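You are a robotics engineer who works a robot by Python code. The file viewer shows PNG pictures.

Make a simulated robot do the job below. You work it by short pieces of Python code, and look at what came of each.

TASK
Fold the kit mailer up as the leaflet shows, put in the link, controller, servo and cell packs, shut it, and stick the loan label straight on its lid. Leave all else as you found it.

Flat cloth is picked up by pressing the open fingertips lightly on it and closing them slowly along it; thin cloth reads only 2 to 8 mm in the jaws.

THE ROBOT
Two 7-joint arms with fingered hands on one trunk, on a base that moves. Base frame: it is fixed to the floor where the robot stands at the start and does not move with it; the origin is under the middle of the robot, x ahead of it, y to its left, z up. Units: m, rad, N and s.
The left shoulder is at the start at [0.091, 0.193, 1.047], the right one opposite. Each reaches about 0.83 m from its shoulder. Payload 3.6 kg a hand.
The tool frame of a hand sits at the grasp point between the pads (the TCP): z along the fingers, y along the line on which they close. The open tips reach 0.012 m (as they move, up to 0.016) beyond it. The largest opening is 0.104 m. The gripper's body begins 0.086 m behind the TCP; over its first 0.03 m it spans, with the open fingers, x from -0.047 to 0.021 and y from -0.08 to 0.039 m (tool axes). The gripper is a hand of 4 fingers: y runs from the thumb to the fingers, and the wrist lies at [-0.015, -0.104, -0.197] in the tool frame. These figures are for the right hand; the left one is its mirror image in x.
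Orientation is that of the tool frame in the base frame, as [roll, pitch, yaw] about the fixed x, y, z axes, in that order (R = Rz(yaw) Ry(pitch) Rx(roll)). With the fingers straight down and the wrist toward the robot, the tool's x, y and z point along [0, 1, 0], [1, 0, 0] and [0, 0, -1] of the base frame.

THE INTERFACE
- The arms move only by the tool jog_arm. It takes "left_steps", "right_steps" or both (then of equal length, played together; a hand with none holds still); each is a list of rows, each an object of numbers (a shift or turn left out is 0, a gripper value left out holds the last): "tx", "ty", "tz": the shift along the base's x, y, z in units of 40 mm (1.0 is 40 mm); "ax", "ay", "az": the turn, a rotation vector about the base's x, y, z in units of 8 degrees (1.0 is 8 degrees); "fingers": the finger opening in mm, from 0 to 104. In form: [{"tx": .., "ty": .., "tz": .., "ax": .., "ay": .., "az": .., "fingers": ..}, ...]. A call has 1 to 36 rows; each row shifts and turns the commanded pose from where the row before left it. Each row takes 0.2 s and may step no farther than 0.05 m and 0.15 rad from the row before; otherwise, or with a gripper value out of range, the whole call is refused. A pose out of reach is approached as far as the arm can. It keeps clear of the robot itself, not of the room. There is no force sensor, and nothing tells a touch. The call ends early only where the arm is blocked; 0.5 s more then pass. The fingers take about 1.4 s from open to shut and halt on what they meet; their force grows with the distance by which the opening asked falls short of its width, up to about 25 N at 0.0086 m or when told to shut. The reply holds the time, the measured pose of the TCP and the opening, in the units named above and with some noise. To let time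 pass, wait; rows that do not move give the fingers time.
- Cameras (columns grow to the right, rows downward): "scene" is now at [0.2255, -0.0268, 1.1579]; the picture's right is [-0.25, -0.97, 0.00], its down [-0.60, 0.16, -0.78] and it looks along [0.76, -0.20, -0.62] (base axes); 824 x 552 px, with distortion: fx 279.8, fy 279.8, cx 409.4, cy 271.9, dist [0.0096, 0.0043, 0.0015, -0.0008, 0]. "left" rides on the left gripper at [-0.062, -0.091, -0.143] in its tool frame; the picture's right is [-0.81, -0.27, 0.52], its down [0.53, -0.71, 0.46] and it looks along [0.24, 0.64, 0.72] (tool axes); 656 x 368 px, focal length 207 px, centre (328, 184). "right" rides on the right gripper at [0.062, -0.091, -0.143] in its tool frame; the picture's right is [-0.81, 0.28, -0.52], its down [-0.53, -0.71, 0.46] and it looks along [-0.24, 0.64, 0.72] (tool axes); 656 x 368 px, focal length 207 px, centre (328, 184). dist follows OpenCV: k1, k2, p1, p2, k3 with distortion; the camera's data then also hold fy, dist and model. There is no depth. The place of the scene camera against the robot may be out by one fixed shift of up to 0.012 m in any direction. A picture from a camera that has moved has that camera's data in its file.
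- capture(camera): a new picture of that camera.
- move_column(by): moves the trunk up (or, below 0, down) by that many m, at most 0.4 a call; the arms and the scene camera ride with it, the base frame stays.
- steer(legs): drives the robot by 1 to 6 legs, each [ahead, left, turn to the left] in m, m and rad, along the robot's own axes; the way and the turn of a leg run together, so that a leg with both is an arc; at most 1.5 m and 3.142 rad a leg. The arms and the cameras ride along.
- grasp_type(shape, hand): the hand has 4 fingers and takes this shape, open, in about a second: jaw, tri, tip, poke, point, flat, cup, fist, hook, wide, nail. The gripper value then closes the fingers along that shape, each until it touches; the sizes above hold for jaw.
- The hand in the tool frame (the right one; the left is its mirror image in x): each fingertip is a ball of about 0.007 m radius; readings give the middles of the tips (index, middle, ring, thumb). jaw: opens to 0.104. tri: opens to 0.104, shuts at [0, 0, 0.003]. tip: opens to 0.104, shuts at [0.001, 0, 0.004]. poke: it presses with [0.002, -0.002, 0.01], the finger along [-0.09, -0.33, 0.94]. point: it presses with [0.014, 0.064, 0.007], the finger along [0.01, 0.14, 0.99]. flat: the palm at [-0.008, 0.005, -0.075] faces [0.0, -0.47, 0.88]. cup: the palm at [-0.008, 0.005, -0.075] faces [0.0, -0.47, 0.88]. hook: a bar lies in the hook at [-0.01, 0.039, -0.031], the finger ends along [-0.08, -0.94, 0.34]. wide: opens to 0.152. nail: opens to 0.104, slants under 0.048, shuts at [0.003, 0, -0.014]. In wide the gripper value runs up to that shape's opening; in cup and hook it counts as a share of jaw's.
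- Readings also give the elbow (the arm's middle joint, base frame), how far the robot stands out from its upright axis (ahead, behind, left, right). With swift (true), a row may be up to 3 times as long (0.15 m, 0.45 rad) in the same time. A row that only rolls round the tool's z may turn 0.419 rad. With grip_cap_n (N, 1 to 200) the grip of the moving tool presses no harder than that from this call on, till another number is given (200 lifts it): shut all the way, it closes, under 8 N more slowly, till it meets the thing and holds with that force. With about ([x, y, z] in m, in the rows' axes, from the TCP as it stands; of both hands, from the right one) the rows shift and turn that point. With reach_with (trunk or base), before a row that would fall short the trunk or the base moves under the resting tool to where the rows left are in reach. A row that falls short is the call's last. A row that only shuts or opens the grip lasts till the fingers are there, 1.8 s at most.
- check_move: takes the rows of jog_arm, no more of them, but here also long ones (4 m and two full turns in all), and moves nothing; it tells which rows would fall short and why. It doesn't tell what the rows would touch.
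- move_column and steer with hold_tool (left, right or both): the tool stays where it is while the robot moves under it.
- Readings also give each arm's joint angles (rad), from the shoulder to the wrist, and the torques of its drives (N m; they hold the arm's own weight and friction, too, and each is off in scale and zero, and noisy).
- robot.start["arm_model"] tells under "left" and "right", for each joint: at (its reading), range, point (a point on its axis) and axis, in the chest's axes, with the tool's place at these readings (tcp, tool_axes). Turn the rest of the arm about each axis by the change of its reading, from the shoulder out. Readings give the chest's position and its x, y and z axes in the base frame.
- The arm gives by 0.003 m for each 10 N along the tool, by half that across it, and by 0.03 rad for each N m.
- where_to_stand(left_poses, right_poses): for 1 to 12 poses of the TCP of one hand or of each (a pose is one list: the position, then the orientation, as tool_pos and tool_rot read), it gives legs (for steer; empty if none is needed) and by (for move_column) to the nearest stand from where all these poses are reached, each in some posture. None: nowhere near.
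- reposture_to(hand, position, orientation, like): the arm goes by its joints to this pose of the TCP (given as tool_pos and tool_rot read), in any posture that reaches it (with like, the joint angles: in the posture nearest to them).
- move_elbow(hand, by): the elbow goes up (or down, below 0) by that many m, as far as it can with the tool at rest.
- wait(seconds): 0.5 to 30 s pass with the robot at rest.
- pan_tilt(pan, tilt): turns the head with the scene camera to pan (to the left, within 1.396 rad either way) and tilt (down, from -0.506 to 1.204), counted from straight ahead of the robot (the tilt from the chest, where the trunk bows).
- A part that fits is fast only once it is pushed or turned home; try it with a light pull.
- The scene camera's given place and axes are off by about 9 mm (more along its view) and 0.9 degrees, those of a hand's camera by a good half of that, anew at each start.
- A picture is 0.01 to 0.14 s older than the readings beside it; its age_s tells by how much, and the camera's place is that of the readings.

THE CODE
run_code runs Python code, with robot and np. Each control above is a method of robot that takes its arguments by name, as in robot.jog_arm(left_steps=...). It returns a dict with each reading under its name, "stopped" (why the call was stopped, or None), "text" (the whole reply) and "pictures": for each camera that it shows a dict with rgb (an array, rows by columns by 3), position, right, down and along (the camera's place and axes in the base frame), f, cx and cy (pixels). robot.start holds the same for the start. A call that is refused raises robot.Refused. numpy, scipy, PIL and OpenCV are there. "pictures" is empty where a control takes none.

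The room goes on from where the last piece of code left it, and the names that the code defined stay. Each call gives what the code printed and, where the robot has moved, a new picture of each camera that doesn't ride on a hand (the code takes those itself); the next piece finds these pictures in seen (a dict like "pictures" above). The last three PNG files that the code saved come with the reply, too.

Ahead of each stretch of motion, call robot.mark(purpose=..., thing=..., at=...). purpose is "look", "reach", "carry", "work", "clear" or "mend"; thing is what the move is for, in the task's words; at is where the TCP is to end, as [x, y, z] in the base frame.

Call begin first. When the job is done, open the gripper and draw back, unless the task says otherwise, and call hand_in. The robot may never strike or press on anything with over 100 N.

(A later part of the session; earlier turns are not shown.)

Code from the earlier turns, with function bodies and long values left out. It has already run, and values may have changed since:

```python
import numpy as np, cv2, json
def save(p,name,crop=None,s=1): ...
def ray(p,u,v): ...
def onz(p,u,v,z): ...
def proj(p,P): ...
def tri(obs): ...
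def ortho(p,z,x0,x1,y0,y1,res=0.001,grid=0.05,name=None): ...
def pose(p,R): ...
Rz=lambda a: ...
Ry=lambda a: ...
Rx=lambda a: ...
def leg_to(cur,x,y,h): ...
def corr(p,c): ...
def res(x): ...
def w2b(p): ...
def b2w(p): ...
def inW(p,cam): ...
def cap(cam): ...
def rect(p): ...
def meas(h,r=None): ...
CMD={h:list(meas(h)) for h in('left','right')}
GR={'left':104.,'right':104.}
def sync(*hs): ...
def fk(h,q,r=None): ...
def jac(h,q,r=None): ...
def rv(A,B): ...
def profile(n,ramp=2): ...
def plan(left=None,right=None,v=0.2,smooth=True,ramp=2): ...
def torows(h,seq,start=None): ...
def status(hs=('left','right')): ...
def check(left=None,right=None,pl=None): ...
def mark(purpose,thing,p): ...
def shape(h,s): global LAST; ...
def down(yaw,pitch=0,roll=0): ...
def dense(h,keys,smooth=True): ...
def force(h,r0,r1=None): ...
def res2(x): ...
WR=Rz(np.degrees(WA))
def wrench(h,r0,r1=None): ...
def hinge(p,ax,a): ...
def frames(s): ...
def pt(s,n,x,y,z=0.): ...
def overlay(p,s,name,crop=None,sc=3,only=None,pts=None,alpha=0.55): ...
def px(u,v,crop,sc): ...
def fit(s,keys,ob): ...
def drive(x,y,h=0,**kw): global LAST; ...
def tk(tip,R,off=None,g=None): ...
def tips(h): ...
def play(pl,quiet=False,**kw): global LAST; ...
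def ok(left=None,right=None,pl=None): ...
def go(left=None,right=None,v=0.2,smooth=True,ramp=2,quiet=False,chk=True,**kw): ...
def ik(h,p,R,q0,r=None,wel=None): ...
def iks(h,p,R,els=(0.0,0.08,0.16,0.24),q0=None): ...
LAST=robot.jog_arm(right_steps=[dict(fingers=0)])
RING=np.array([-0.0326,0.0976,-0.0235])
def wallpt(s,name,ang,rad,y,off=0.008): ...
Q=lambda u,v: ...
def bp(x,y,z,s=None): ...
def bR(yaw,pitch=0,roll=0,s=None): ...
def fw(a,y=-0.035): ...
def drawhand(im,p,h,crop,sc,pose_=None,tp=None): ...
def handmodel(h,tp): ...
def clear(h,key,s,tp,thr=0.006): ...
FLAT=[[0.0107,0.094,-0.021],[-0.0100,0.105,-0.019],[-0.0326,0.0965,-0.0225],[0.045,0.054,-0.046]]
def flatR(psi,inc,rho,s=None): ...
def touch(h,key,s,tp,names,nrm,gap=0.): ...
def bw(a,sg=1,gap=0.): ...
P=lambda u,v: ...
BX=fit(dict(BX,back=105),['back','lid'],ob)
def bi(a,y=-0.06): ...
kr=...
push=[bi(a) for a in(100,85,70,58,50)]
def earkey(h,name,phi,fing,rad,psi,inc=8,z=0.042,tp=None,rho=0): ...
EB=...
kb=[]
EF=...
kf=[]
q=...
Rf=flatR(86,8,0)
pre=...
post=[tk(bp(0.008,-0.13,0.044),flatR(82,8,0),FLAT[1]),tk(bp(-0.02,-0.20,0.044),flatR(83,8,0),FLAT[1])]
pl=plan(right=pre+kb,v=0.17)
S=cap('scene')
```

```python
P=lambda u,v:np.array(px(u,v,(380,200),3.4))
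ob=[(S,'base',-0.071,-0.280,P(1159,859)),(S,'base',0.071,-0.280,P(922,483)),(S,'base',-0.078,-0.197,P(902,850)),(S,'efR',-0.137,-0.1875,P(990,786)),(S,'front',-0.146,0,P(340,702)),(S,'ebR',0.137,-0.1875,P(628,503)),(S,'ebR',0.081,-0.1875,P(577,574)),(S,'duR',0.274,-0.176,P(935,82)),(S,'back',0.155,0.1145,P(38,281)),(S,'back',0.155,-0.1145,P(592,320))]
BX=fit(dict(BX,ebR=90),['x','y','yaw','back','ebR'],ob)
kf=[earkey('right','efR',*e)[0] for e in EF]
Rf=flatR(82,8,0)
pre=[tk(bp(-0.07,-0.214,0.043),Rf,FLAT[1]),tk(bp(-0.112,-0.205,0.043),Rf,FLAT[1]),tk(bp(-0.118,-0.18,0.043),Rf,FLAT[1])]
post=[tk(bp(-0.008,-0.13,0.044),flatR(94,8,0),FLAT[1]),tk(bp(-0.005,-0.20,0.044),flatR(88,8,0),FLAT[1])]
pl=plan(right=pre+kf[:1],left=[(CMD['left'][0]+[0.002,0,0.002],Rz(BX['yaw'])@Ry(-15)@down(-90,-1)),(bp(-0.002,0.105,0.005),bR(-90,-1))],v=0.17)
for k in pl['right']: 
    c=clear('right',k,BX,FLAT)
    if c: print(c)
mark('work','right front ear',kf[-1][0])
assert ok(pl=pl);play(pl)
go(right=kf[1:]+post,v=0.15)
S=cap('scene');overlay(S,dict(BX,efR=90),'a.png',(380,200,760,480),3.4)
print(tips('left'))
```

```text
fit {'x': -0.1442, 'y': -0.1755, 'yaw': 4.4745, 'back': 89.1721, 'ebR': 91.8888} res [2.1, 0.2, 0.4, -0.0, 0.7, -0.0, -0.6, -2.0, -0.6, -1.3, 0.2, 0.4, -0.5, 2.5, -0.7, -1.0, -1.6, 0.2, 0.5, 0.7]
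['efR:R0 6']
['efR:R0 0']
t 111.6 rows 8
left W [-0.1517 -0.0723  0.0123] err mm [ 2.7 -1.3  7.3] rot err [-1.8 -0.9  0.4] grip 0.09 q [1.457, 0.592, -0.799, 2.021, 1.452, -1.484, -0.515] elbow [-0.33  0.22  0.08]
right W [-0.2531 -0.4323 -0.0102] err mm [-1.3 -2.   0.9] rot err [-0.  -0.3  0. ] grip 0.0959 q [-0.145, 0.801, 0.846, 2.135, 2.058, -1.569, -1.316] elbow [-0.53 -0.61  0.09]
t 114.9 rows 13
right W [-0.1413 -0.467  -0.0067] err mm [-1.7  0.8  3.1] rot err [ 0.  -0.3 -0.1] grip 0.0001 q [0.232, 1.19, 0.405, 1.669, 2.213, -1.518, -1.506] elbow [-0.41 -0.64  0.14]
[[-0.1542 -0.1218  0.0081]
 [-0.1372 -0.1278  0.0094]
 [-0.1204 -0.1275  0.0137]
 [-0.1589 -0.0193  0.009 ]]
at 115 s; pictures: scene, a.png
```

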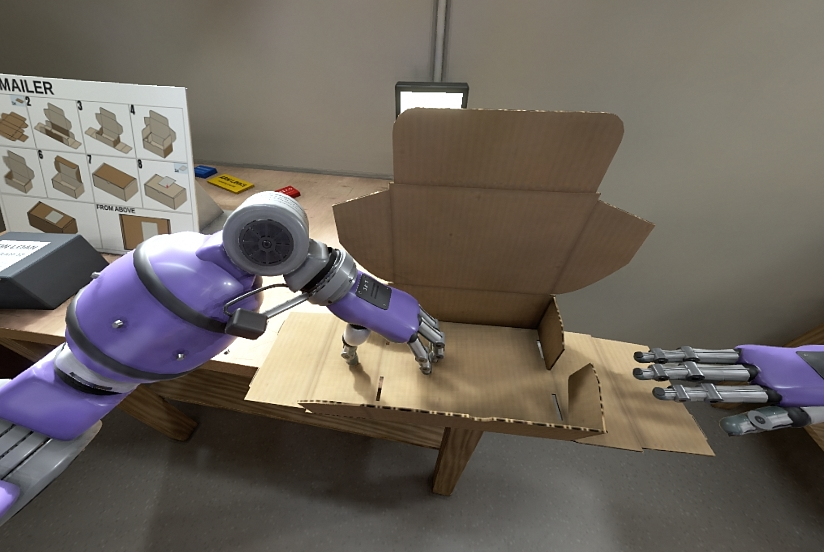

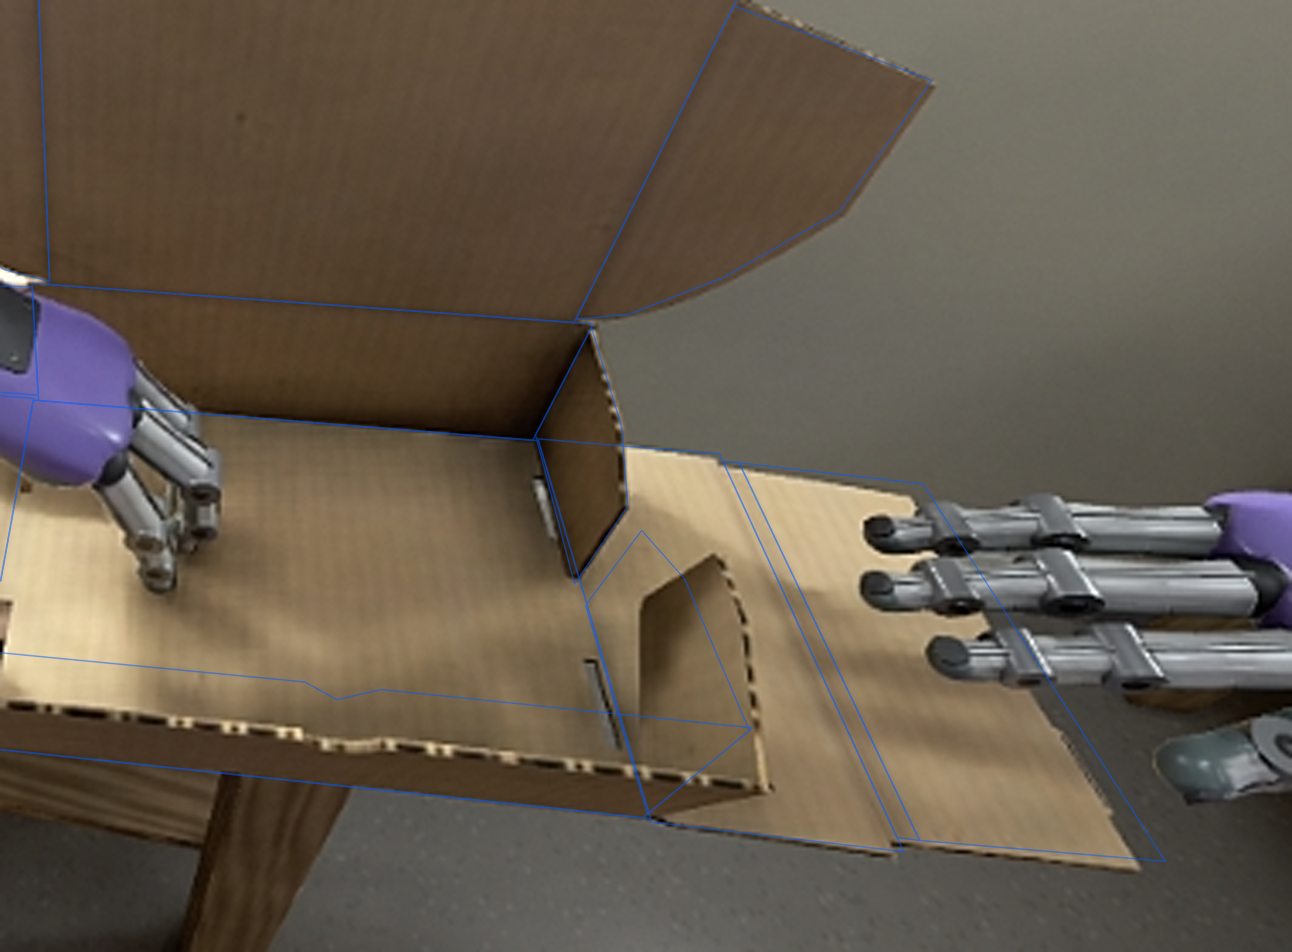

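```python
A=cap('left')
ob=[(S,'soR',-0.071,-0.280,P(1140,868)),(S,'soR',0.071,-0.280,P(911,497)),(S,'soR',-0.078,-0.197,P(893,856)),(S,'efR',-0.137,-0.1875,P(717,556)),(S,'efR',-0.081,-0.1875,P(642,600)),(S,'front',-0.146,0,P(345,750)),(S,'front',-0.156,-0.1145,P(770,790)),(S,'ebR',0.137,-0.1875,P(626,507)),(S,'ebR',0.081,-0.1875,P(574,578)),(S,'duR',0.274,-0.176,P(935,83)),(S,'back',0.155,0.1145,P(38,281)),(S,'back',0.155,-0.1145,P(592,322)),(S,'base',-0.078,-0.117,P(652,821))]
BX=fit(dict(BX,efR=85,front=80),['x','y','yaw','back','ebR','front','efR','soR'],ob)
overlay(A,BX,'l.png',(200,0,656,368),3);B=cap('right');overlay(B,BX,'r.png',sc=2)
```

```text
fit {'x': -0.1432, 'y': -0.176, 'yaw': 4.2702, 'back': 89.4539, 'ebR': 92.4007, 'front': 78.2041, 'efR': 78.5984, 'soR': -3.6627} res [0.2, 0.5, -0.4, -0.1, 0.4, -0.3, 0.4, -0.9, -0.1, -0.3, -1.3, -0.5, 1.2, 0.2, 0.1, -0.5, -0.2, 1.3, 0.1, -0.5, -1.2, 0.1, 0.8, 0.4, -0.2, -0.3]
at 118 s; pictures: l.png, r.png
```

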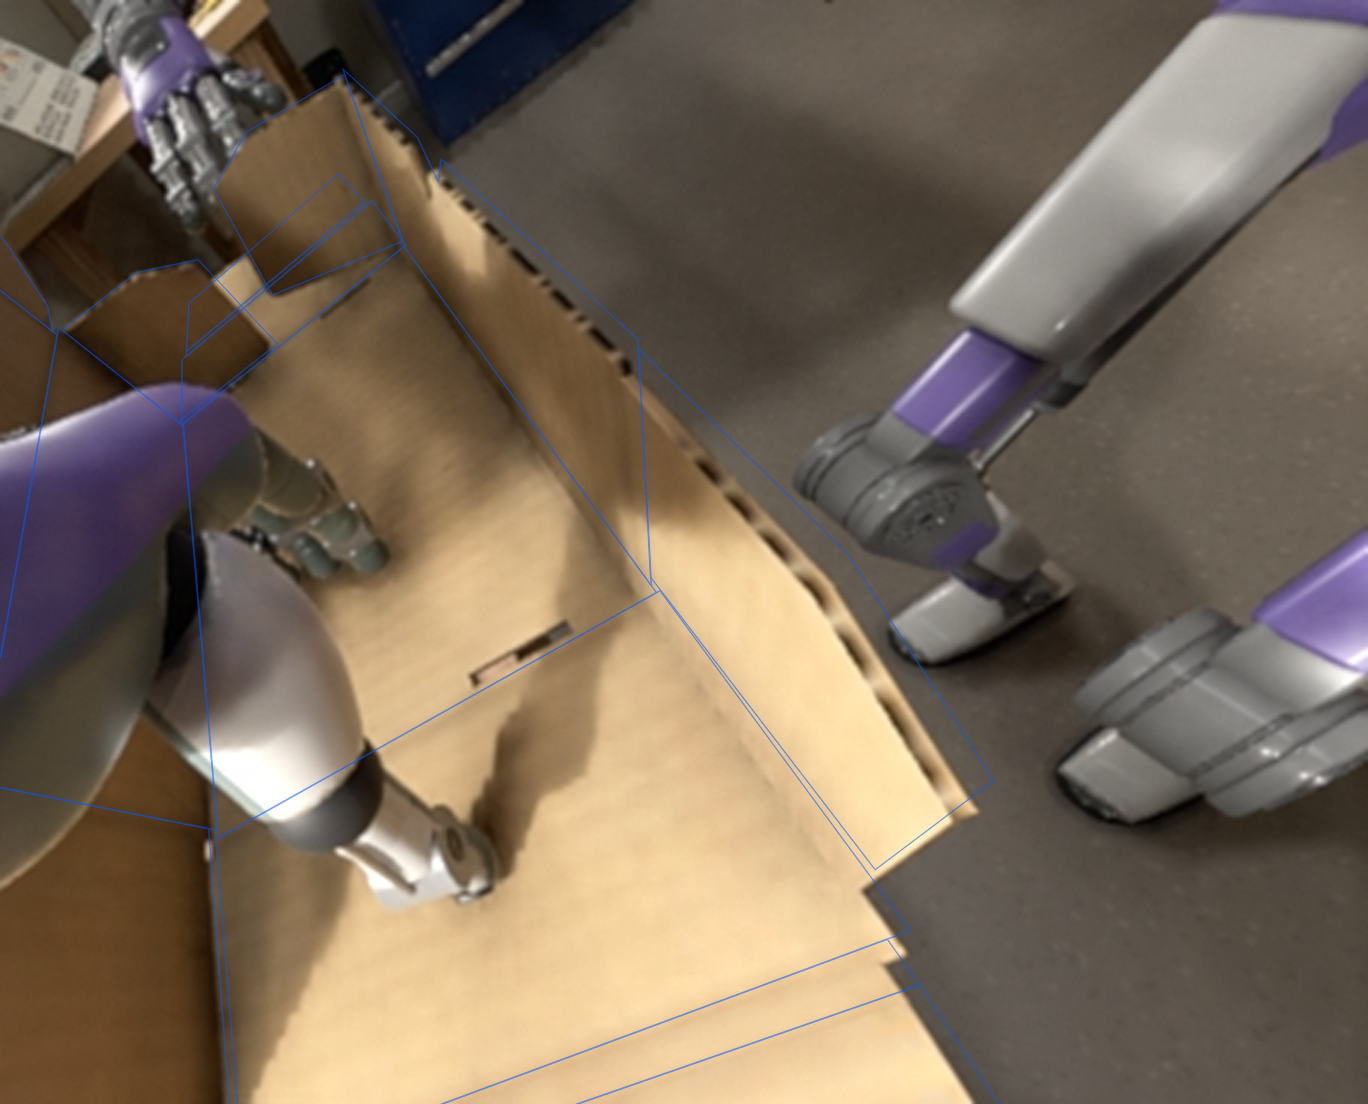

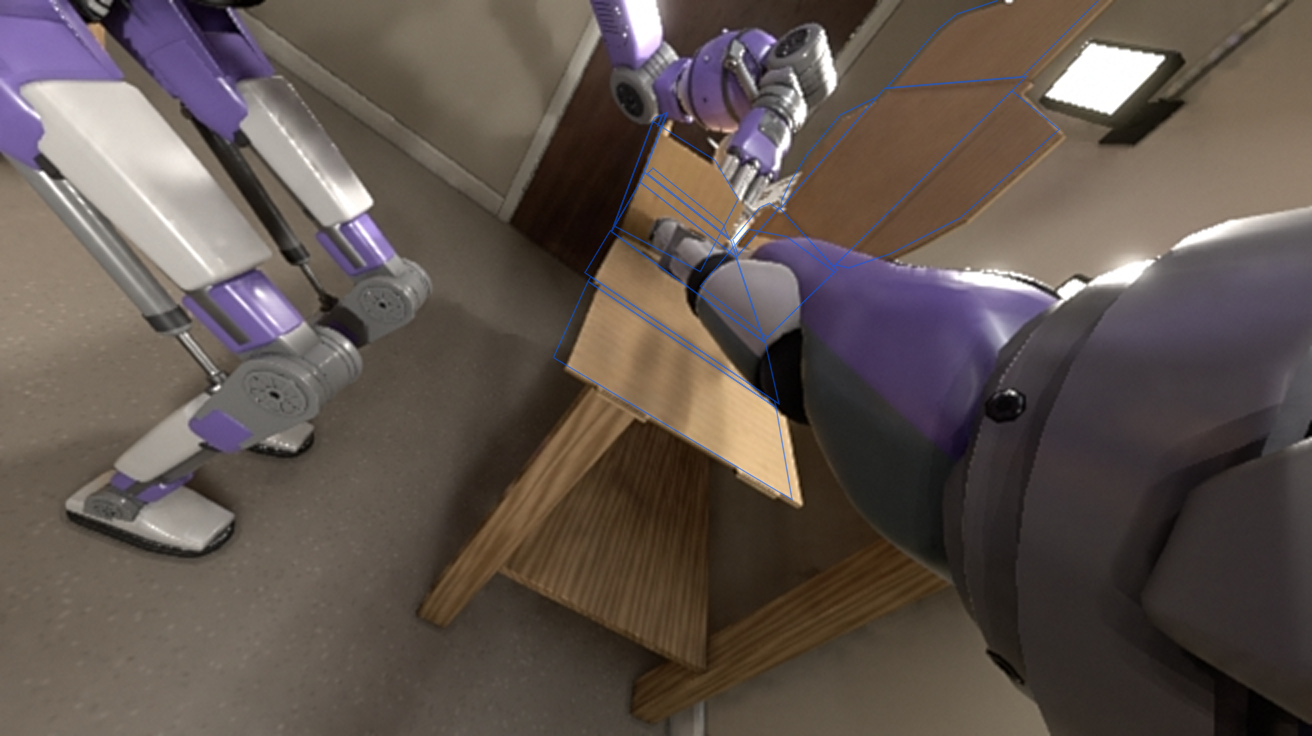

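```python
BX['front']=79
EF2=[(72,1,0.054,90),(90,1,0.060,94),(108,0,0.052,98),(122,0,0.056,100),(138,0,0.058,100)]
kf=[]
for e in EF2:
    k,w=earkey('right','efR',*e,inc=16,z=0.02);kf.append(k);print(e[0],w,clear('right',k,dict(BX,efR=e[0],ebR=135),FLAT))
def fw(a,y=-0.085): return tk(wallpt(BX,'front',a,0.055,y),flatR(76,8,0),RING)
post=[tk(bp(-0.015,-0.13,0.04),flatR(94,12,0),FLAT[1]),tk(bp(-0.05,-0.155,0.05),flatR(84,8,0),FLAT[1]),tk(bp(-0.12,-0.14,0.055),flatR(76,8,0),FLAT[1]),fw(70,-0.095)]
mark('mend','right front ear',kf[-1][0])
pl=plan(right=kf+post,v=0.15);assert ok(pl=pl);play(pl)
S=cap('scene');overlay(S,dict(BX,efR=90),'b.png',(380,200,760,480),3.4)
mark('mend','front wall',fw(98)[0])
go(right=[fw(85),fw(98),fw(88),fw(72,-0.10)],v=0.08)
S=cap('scene');overlay(S,dict(BX,efR=90,front=90),'a.png',(380,200,760,480),3.4)
```

```text
72 efR:M0 at -0.097,-0.169 ['efR:M0 0']
90 efR:M0 at -0.097,-0.175 ['efR:M0 0']
108 efR:M0 at -0.094,-0.189 ['efR:M0 -0']
122 efR:M0 at -0.094,-0.194 ['efR:M0 0']
138 efR:I0 at -0.097,-0.173 ['efR:I0 -0']
t 121.8 rows 17
right W [-0.2862 -0.3552 -0.0033] err mm [-0.8  0.2  2.2] rot err [-0.  0.  0.] grip 0.0001 q [-0.272, 0.653, 0.836, 2.484, 1.913, -1.339, -1.089] elbow [-0.58 -0.58  0.09]
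t 123.7 rows 6
right W [-0.2856 -0.3603 -0.0017] err mm [-2.2 -0.1  2.9] rot err [ 0.1 -0.   0. ] grip 0.0001 q [-0.269, 0.653, 0.852, 2.47, 1.93, -1.354, -1.098] elbow [-0.58 -0.58  0.09]
at 124 s; pictures: scene, b.png, a.png
```

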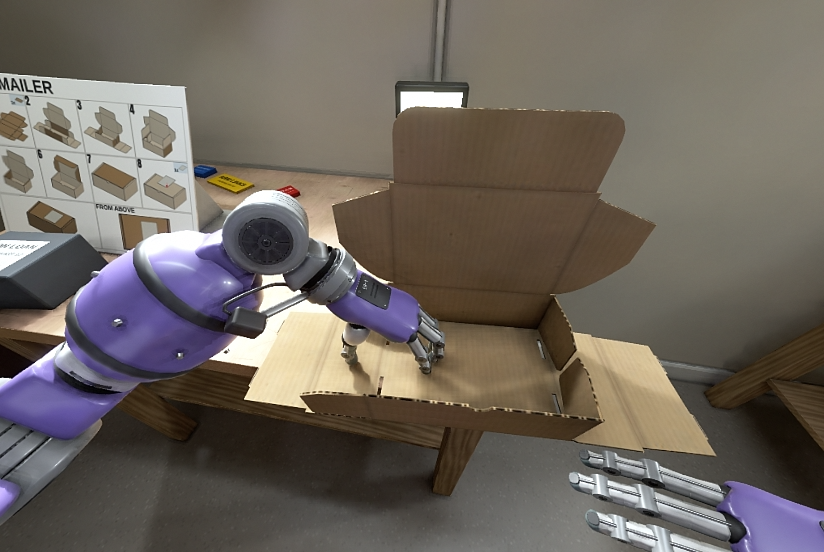

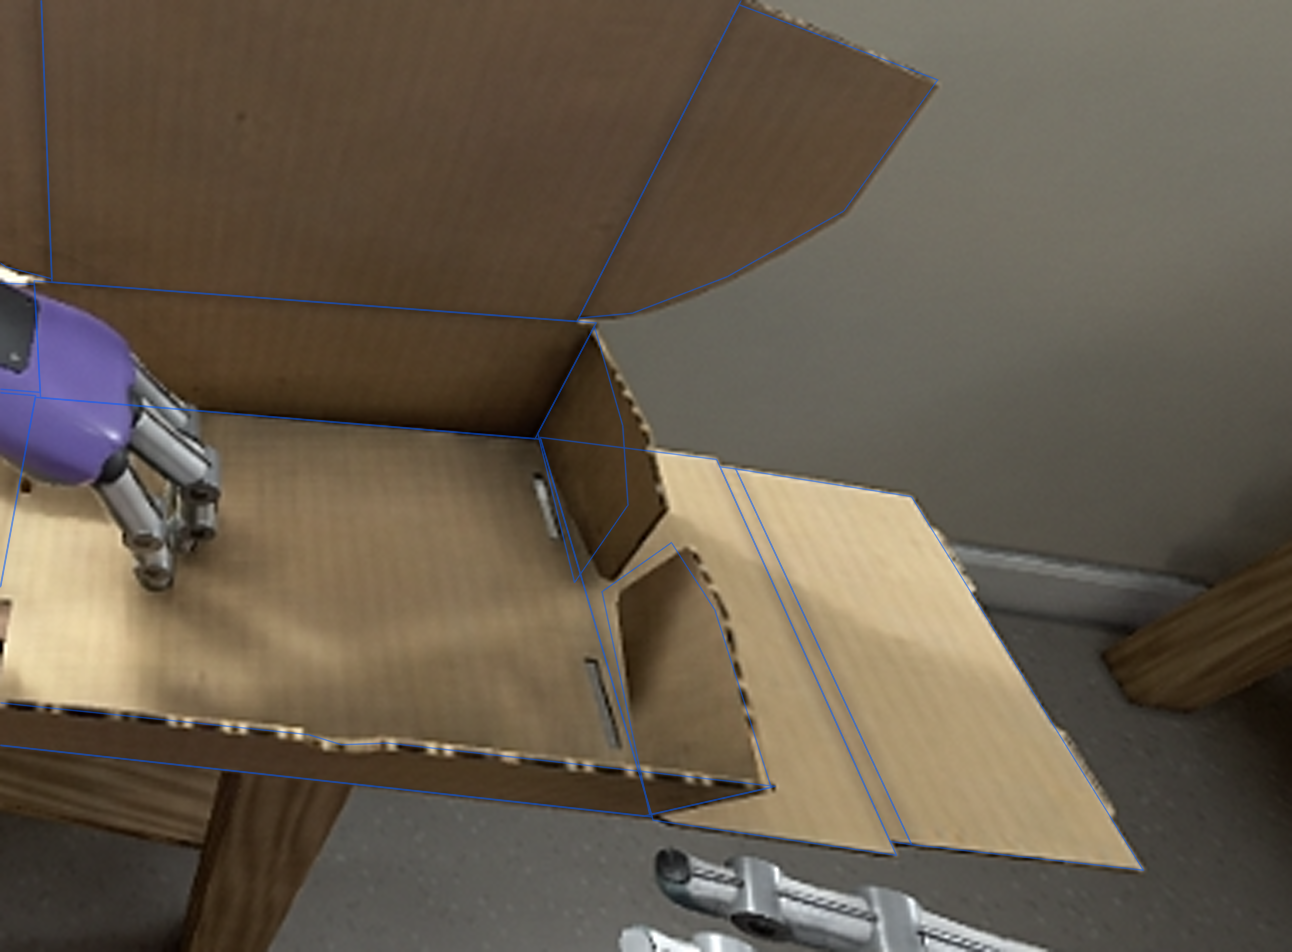

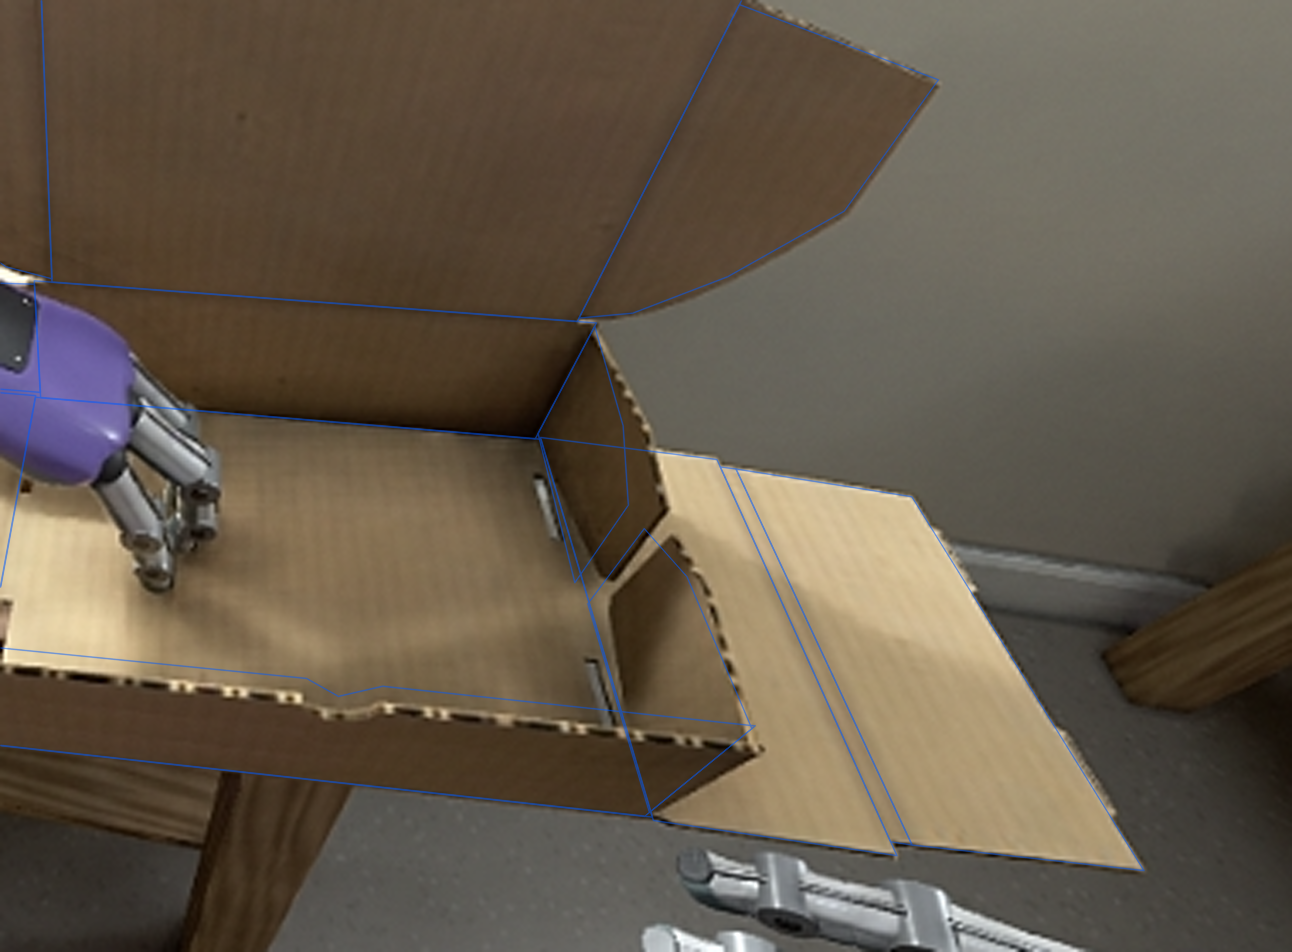

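```python
BX.update(front=89,efR=84,ebR=80)
Rf=flatR(90,8,0)
kr=[fw(90),fw(106),fw(92),fw(76,-0.11),tk(bp(-0.10,-0.15,0.05),flatR(82,8,0),FLAT[1]),tk(bp(-0.04,-0.155,0.042),Rf,FLAT[1]),tk(bp(0.0,-0.148,0.038),Rf,FLAT[1]),tk(bp(0.0,-0.106,0.036),Rf,FLAT[1]),tk(bp(0.0,-0.15,0.038),Rf,FLAT[1]),tk(bp(0.0,-0.22,0.04),flatR(86,6,0),FLAT[1])]
mark('mend','front wall and right ears',kr[7][0])
go(right=kr,v=0.13)
S=cap('scene');overlay(S,dict(BX,efR=90,front=90,ebR=90),'a.png',(380,200,760,480),3.4)
```

```text
t 128.3 rows 19
right W [-0.1383 -0.4862 -0.0139] err mm [-1.9 -0.5  3.1] rot err [ 0.2 -0.3  0.1] grip 0.0001 q [0.215, 1.197, 0.405, 1.576, 2.262, -1.532, -1.576] elbow [-0.41 -0.64  0.15]
at 128 s; pictures: scene, a.png
```

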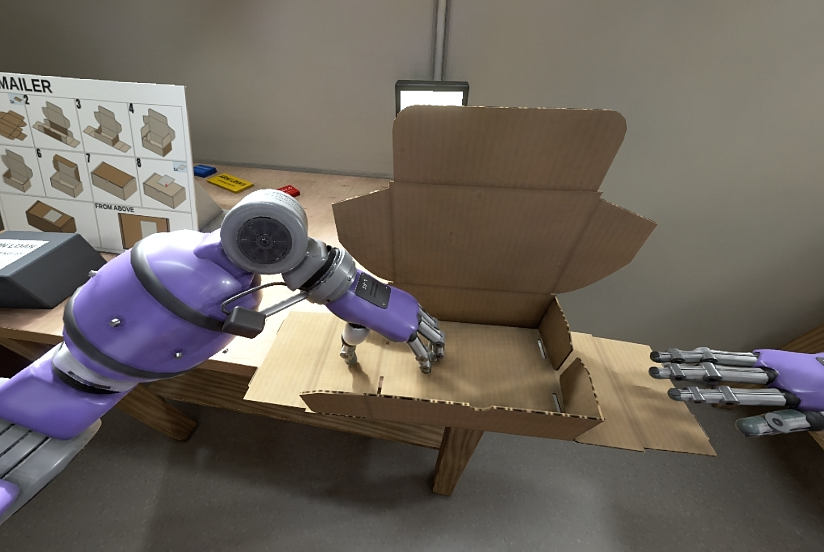

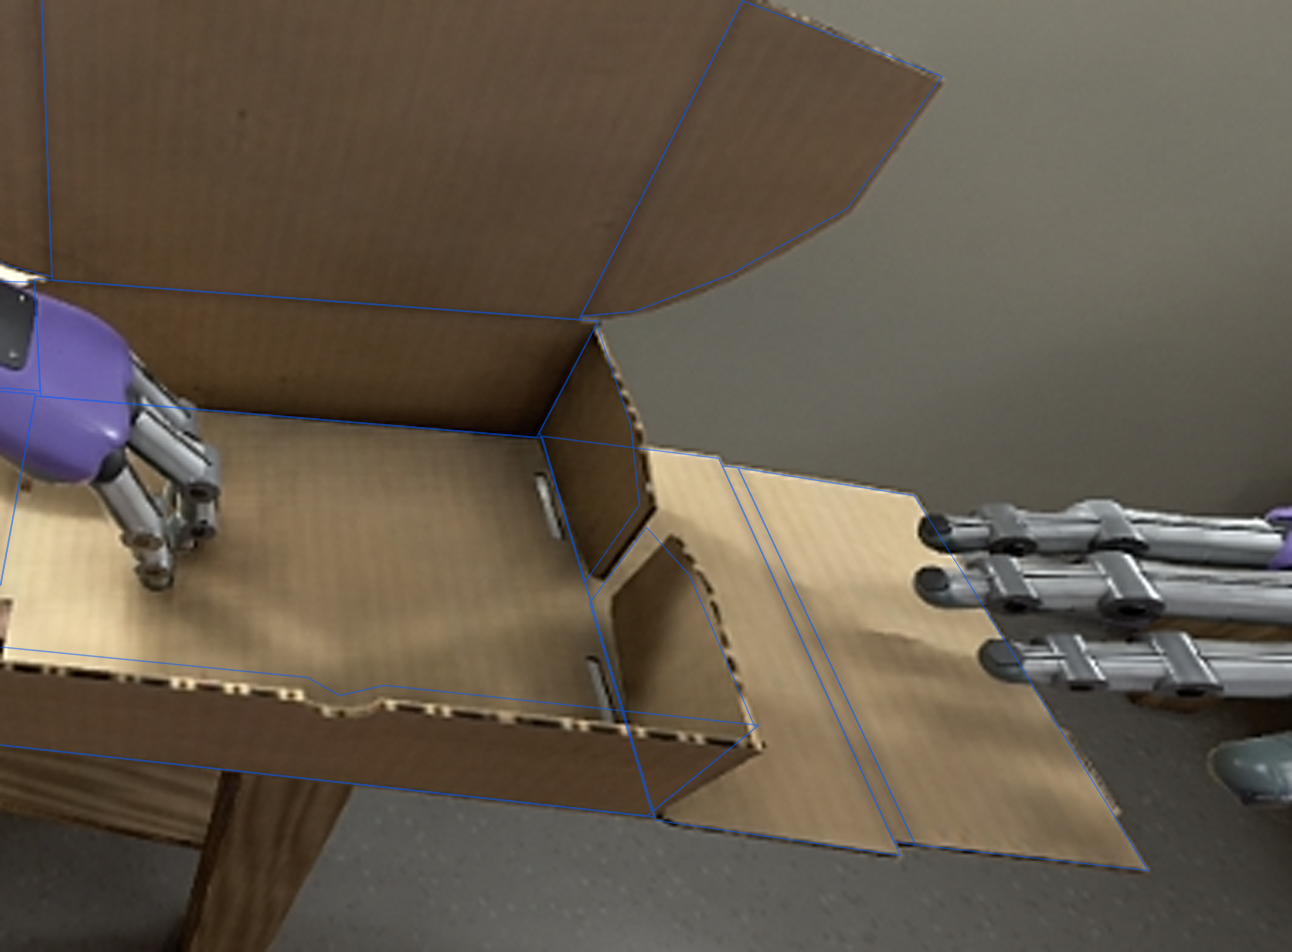

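```python
BX.update(front=86,efR=84,ebR=86)
def jawtips(g,h='right'):
    w=g/2000+0.007;t=np.array([[0.006,w,0.0035],[-0.011,w,0.004],[-0.028,w+0.001,0.0],[0,-w-0.001,0.0025]])
    return t if h=='right' else t*[-1,1,1]
def torows(h,seq,start=None):
    p0,R0_=start or CMD[h];rows=[];gl=GR[h]
    for i,(p,R,g) in enumerate(seq):
        d=WR@(p-p0)/0.04;a=np.degrees(WR@rv(R,R0_))/8
        row=dict(tx=float(d[0]),ty=float(d[1]),tz=float(d[2]),ax=float(a[0]),ay=float(a[1]),az=float(a[2]))
        ge=seq[-1][2]
        if abs(g-gl)>=3.2 and (abs(ge-g)>=3.2 or abs(ge-g)<0.05) or (i==len(seq)-1 and abs(g-gl)>0.05): row['fingers']=round(g,1);gl=g
        rows.append(row);p0,R0_=p,R
    return rows
def side_key(sd,al,be,r1,r2,X=-0.008,fo=0.009,to=0.010):
    k=1 if sd=='L' else -1;s=dict(BX,**{'so'+sd:al,'si'+sd:be})
    T=pt(s,'so'+sd,X,k*(0.117+r1),-to);Fi=pt(s,'si'+sd,X,k*(0.204+r2),-fo)
    v=Fi-T;d=np.linalg.norm(v);pitch=np.degrees(np.arcsin(v[2]/d));g=(d-0.015)*1000
    R=bR(-90*k,pitch);return ((T+Fi)/2-R[:,2]*0.003,R,g),pitch,s
def lift_key(sd,al,be,r2,yaw,pitch,g,X=-0.008):
    k=1 if sd=='L' else -1;h='left' if k>0 else 'right';s=dict(BX,**{'so'+sd:al,'si'+sd:be});tp=jawtips(g,h)
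    key=tk(pt(s,'si'+sd,X,k*(0.204+r2),-0.009),bR(-yaw*k,pitch),tp[0]);(p,R,_),w=touch(h,key,s,tp,['si'+sd,'so'+sd,'sp'+sd],frames(s)['si'+sd][:3,2])
    return (p,R,g),w,s
LK=[(-4,0,0.03,58,80,80),(10,12,0.03,62,80,80),(30,22,0.032,70,80,78),(50,26,0.036,80,78,76),(70,30,0.04,88,72,74)]
SK=[(89,36,0.052,0.042),(90,60,0.054,0.05),(90,90,0.054,0.055),(90,115,0.05,0.056),(90,135,0.044,0.056),(90,155,0.038,0.054),(90,170,0.034,0.052),(90,180,0.032,0.05)]
q=np.array([0.5,0.5,0.4,1.2,2.3,-1.5,-1.8]);K1=[];K2=[]
for a in LK:
    k,w,s=lift_key('R',*a);K1.append(k);q,ep,er,pts=ik('right',k[0],k[1],q);print(a[:2],w,clear('right',k,s,jawtips(k[2])),q.round(2),round(ep,3),pts[5].round(2))
for a in SK:
    k,pi,s=side_key('R',*a);K2.append(k);q,ep,er,pts=ik('right',k[0],k[1],q);print(a[:2],round(pi),round(k[2]),clear('right',k,s,jawtips(k[2])),q.round(2),round(ep,3),pts[5].round(2))
```

```text
(-4, 0) siR:M3 at -0.010,-0.269 ['siR:M3 -0'] [ 0.43  0.4   0.51  1.18  2.49 -1.7  -1.87] 0.0 [-0.22 -0.62 -0.15]
(10, 12) siR:I1 at -0.014,-0.246 ['siR:I1 -0'] [ 0.4   0.45  0.53  1.35  2.54 -1.64 -1.72] 0.0 [-0.2  -0.62 -0.1 ]
(30, 22) siR:I0 at -0.008,-0.236 ['siR:I0 0'] [ 0.42  0.51  0.5   1.48  2.58 -1.61 -1.58] 0.0 [-0.18 -0.62 -0.05]
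(50, 26) siR:I0 at -0.008,-0.240 ['siR:I0 0'] [ 0.49  0.58  0.42  1.56  2.6  -1.6  -1.45] 0.0 [-0.14 -0.59 -0.  ]
(70, 30) siR:I0 at -0.008,-0.244 ['siR:I0 0'] [ 0.58  0.65  0.31  1.67  2.55 -1.55 -1.34] 0.0 [-0.11 -0.56  0.04]
(89, 36) 69 65 ['efR:T0 -4', 'ebR:T0 5', 'soR:T0 0', 'siR:M0 -1'] [ 0.59  0.63  0.24  1.81  2.48 -1.44 -1.29] 0.0 [-0.11 -0.51  0.06]
(90, 60) 51 68 ['efR:T0 -5', 'ebR:T0 5', 'soR:T0 0', 'siR:M0 -1'] [ 0.63  0.8   0.19  1.95  2.3  -1.35 -1.14] 0.0 [-0.11 -0.5   0.13]
(90, 90) 30 66 ['efR:T0 -5', 'ebR:T0 5', 'soR:T0 0', 'siR:M0 -1'] [ 0.79  0.96  0.03  2.09  2.06 -1.32 -0.9 ] 0.0 [-0.12 -0.46  0.2 ]
(90, 115) 15 58 ['efR:T0 -5', 'ebR:T0 4', 'soR:T0 0', 'siR:M0 -1'] [ 0.99  1.   -0.16  2.15  1.86 -1.4  -0.71] 0.0 [-0.12 -0.42  0.23]
(90, 135) 5 48 ['efR:T0 -5', 'ebR:T0 4', 'soR:T0 0', 'siR:M0 -1'] [ 1.11  0.99 -0.28  2.18  1.74 -1.49 -0.61] 0.0 [-0.12 -0.39  0.24]
(90, 155) -2 33 ['efR:T0 -5', 'ebR:T0 4', 'soR:T0 -0', 'siR:M0 -1'] [ 1.19  0.98 -0.36  2.19  1.66 -1.57 -0.55] 0.0 [-0.12 -0.38  0.24]
(90, 170) -5 20 ['efR:T0 -5', 'ebR:T0 4', 'soR:T0 -0', 'siR:M0 -1'] [ 1.21  0.98 -0.39  2.19  1.63 -1.6  -0.54] 0.0 [-0.12 -0.37  0.24]
(90, 180) -4 11 ['efR:T0 -5', 'ebR:T0 4', 'soR:T0 -0', 'siR:M0 -1'] [ 1.18  0.99 -0.37  2.19  1.64 -1.59 -0.57] 0.0 [-0.12 -0.38  0.24]
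at 128 s; pictures: none, as the robot has not moved
```

```python
mark('reach','right side wall',K1[0][0])
go(right=[tk(bp(-0.03,-0.29,0.035),flatR(72,0,0),FLAT[1]),tk(bp(-0.04,-0.325,0.0),flatR(60,-25,0),FLAT[1])],quiet=True)
shape('right','jaw');print(tips('right'))
R0k=K1[0][1]
app=[(K1[0][0]+[-0.03,-0.06,-0.018],R0k,85),(K1[0][0]+[0,-0.01,-0.01],R0k,80)]
pl=plan(right=app,v=0.1)
for k in pl['right']: 
    c=clear('right',k,BX,jawtips(k[2]))
    if c: print(c)
mark('work','right side wall',K2[0][0])
go(right=app+K1+K2[:1],v=0.16)
print(tips('right'))
S=cap('scene');overlay(S,dict(BX,soR=89,siR=36,efR=90,ebR=90),'a.png',(380,130,800,480),3)
A=cap('left');overlay(A,dict(BX,soR=89,siR=36,efR=90,ebR=90),'l.png',(130,0,480,250),3.5)
```

```text
right jaw [[0.0063, 0.059, 0.0018], [-0.0108, 0.0621, 0.0034], [-0.028, 0.0653, -0.0014], [0.0082, -0.0526, 0.0049]] 0.097
[[-0.1804 -0.5071 -0.0476]
 [-0.1636 -0.5116 -0.0461]
 [-0.1489 -0.5208 -0.0407]
 [-0.2102 -0.5646 -0.1385]]
t 136.2 rows 18
right W [-0.1446 -0.291   0.0926] err mm [-2.1  1.8  1.5] rot err [ 0.2 -0.2 -0.1] grip 0.0622 q [0.581, 0.616, 0.251, 1.817, 2.471, -1.443, -1.286] elbow [-0.4  -0.53 -0.  ]
[[-0.1523 -0.2725  0.1306]
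 [-0.1348 -0.2727  0.1264]
 [-0.1182 -0.2742  0.1298]
 [-0.1434 -0.3024  0.0546]]
at 137 s; pictures: scene, a.png, l.png
```

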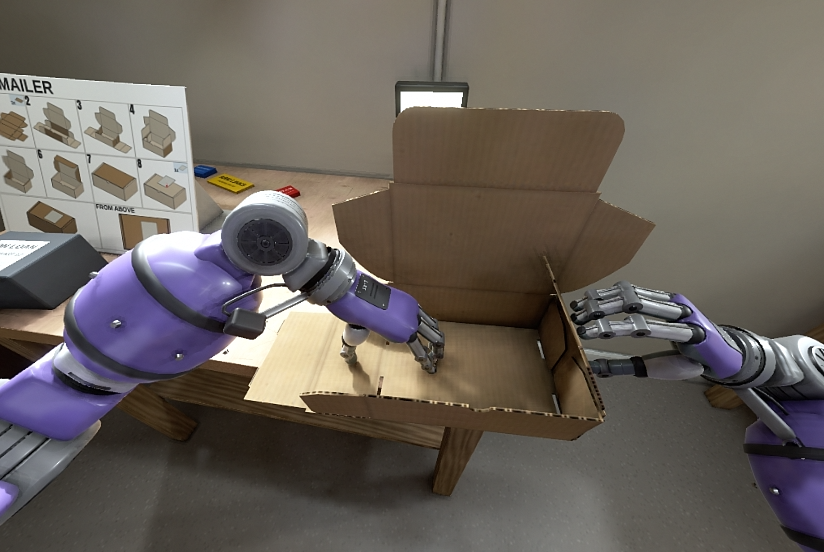

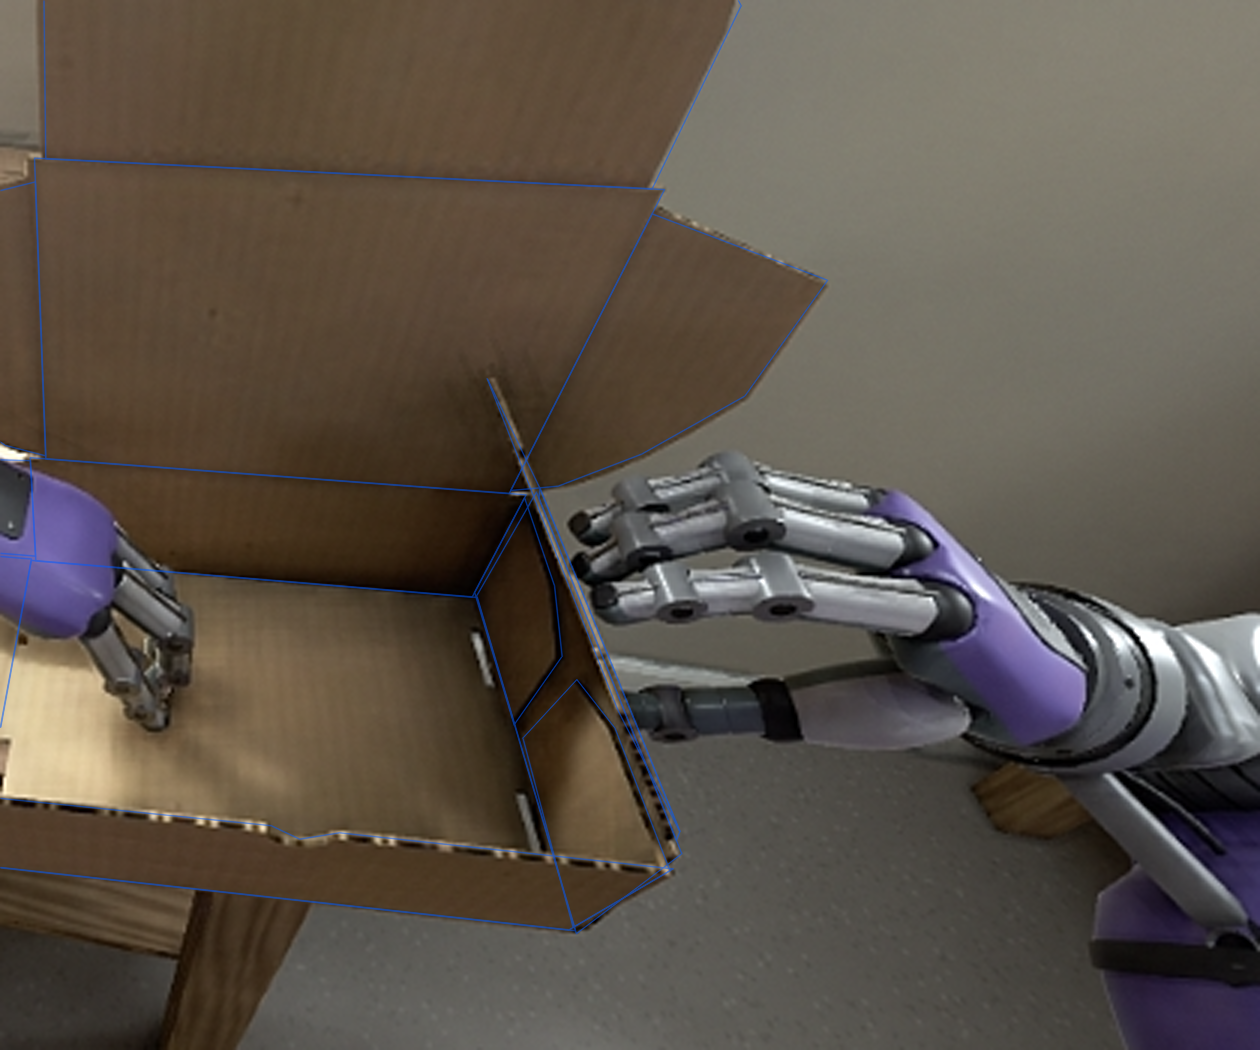

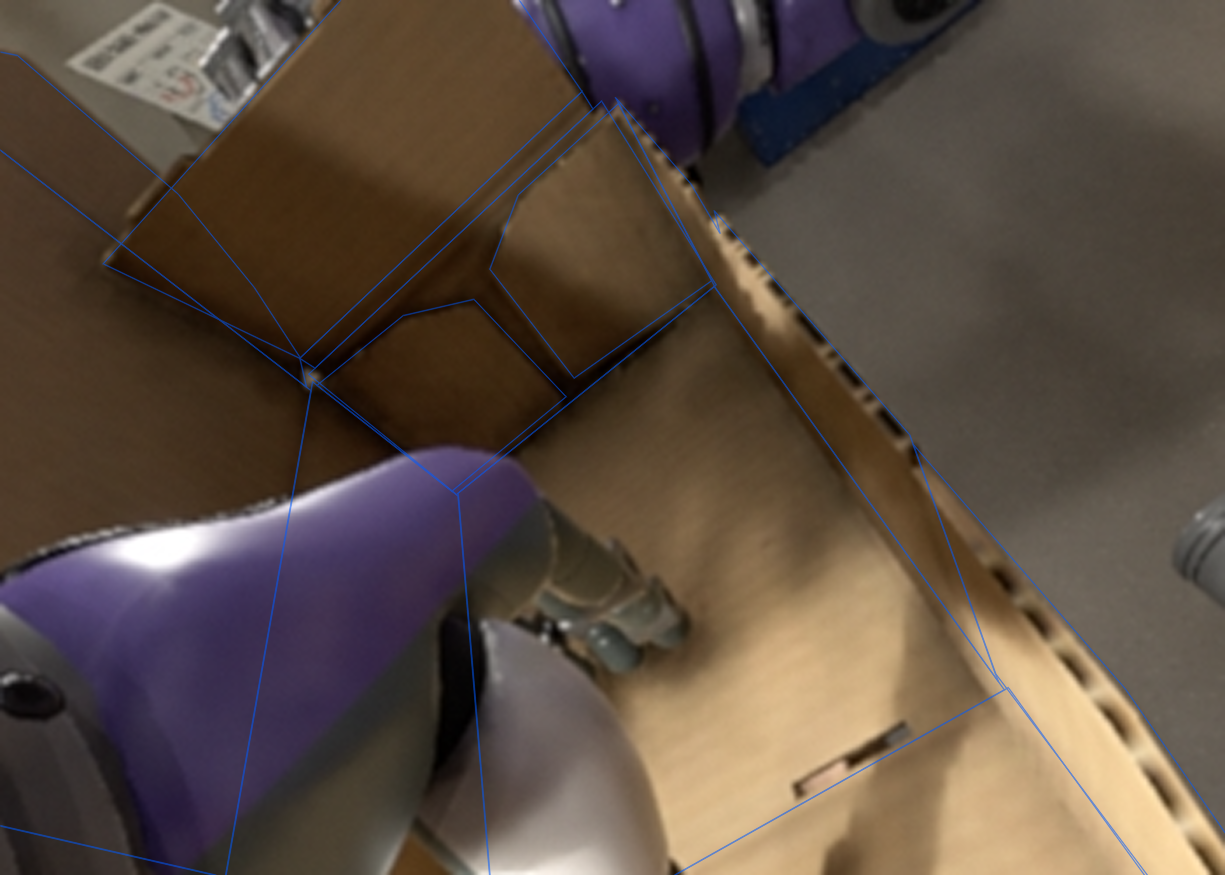

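```python
BX.update(efR=90,ebR=90,soR=90)
mark('work','right side wall',K2[-1][0])
go(right=K2[1:6],v=0.12)
print(tips('right'))
S=cap('scene');overlay(S,dict(BX,siR=155),'a.png',(380,130,800,480),3)
A=cap('left');overlay(A,dict(BX,siR=155),'l.png',(130,0,480,250),3.5)
```

```text
t 141.8 rows 20
right W [-0.1463 -0.2787  0.0438] err mm [-2.8  0.6  2.6] rot err [-0.  -0.2 -0.1] grip 0.0378 q [1.213, 1.026, -0.408, 2.206, 1.676, -1.513, -0.55] elbow [-0.28 -0.58  0.12]
[[-0.1544 -0.2554  0.0385]
 [-0.1375 -0.2503  0.0405]
 [-0.1208 -0.2541  0.0435]
 [-0.145  -0.3014  0.0428]]
at 142 s; pictures: scene, a.png, l.png
```

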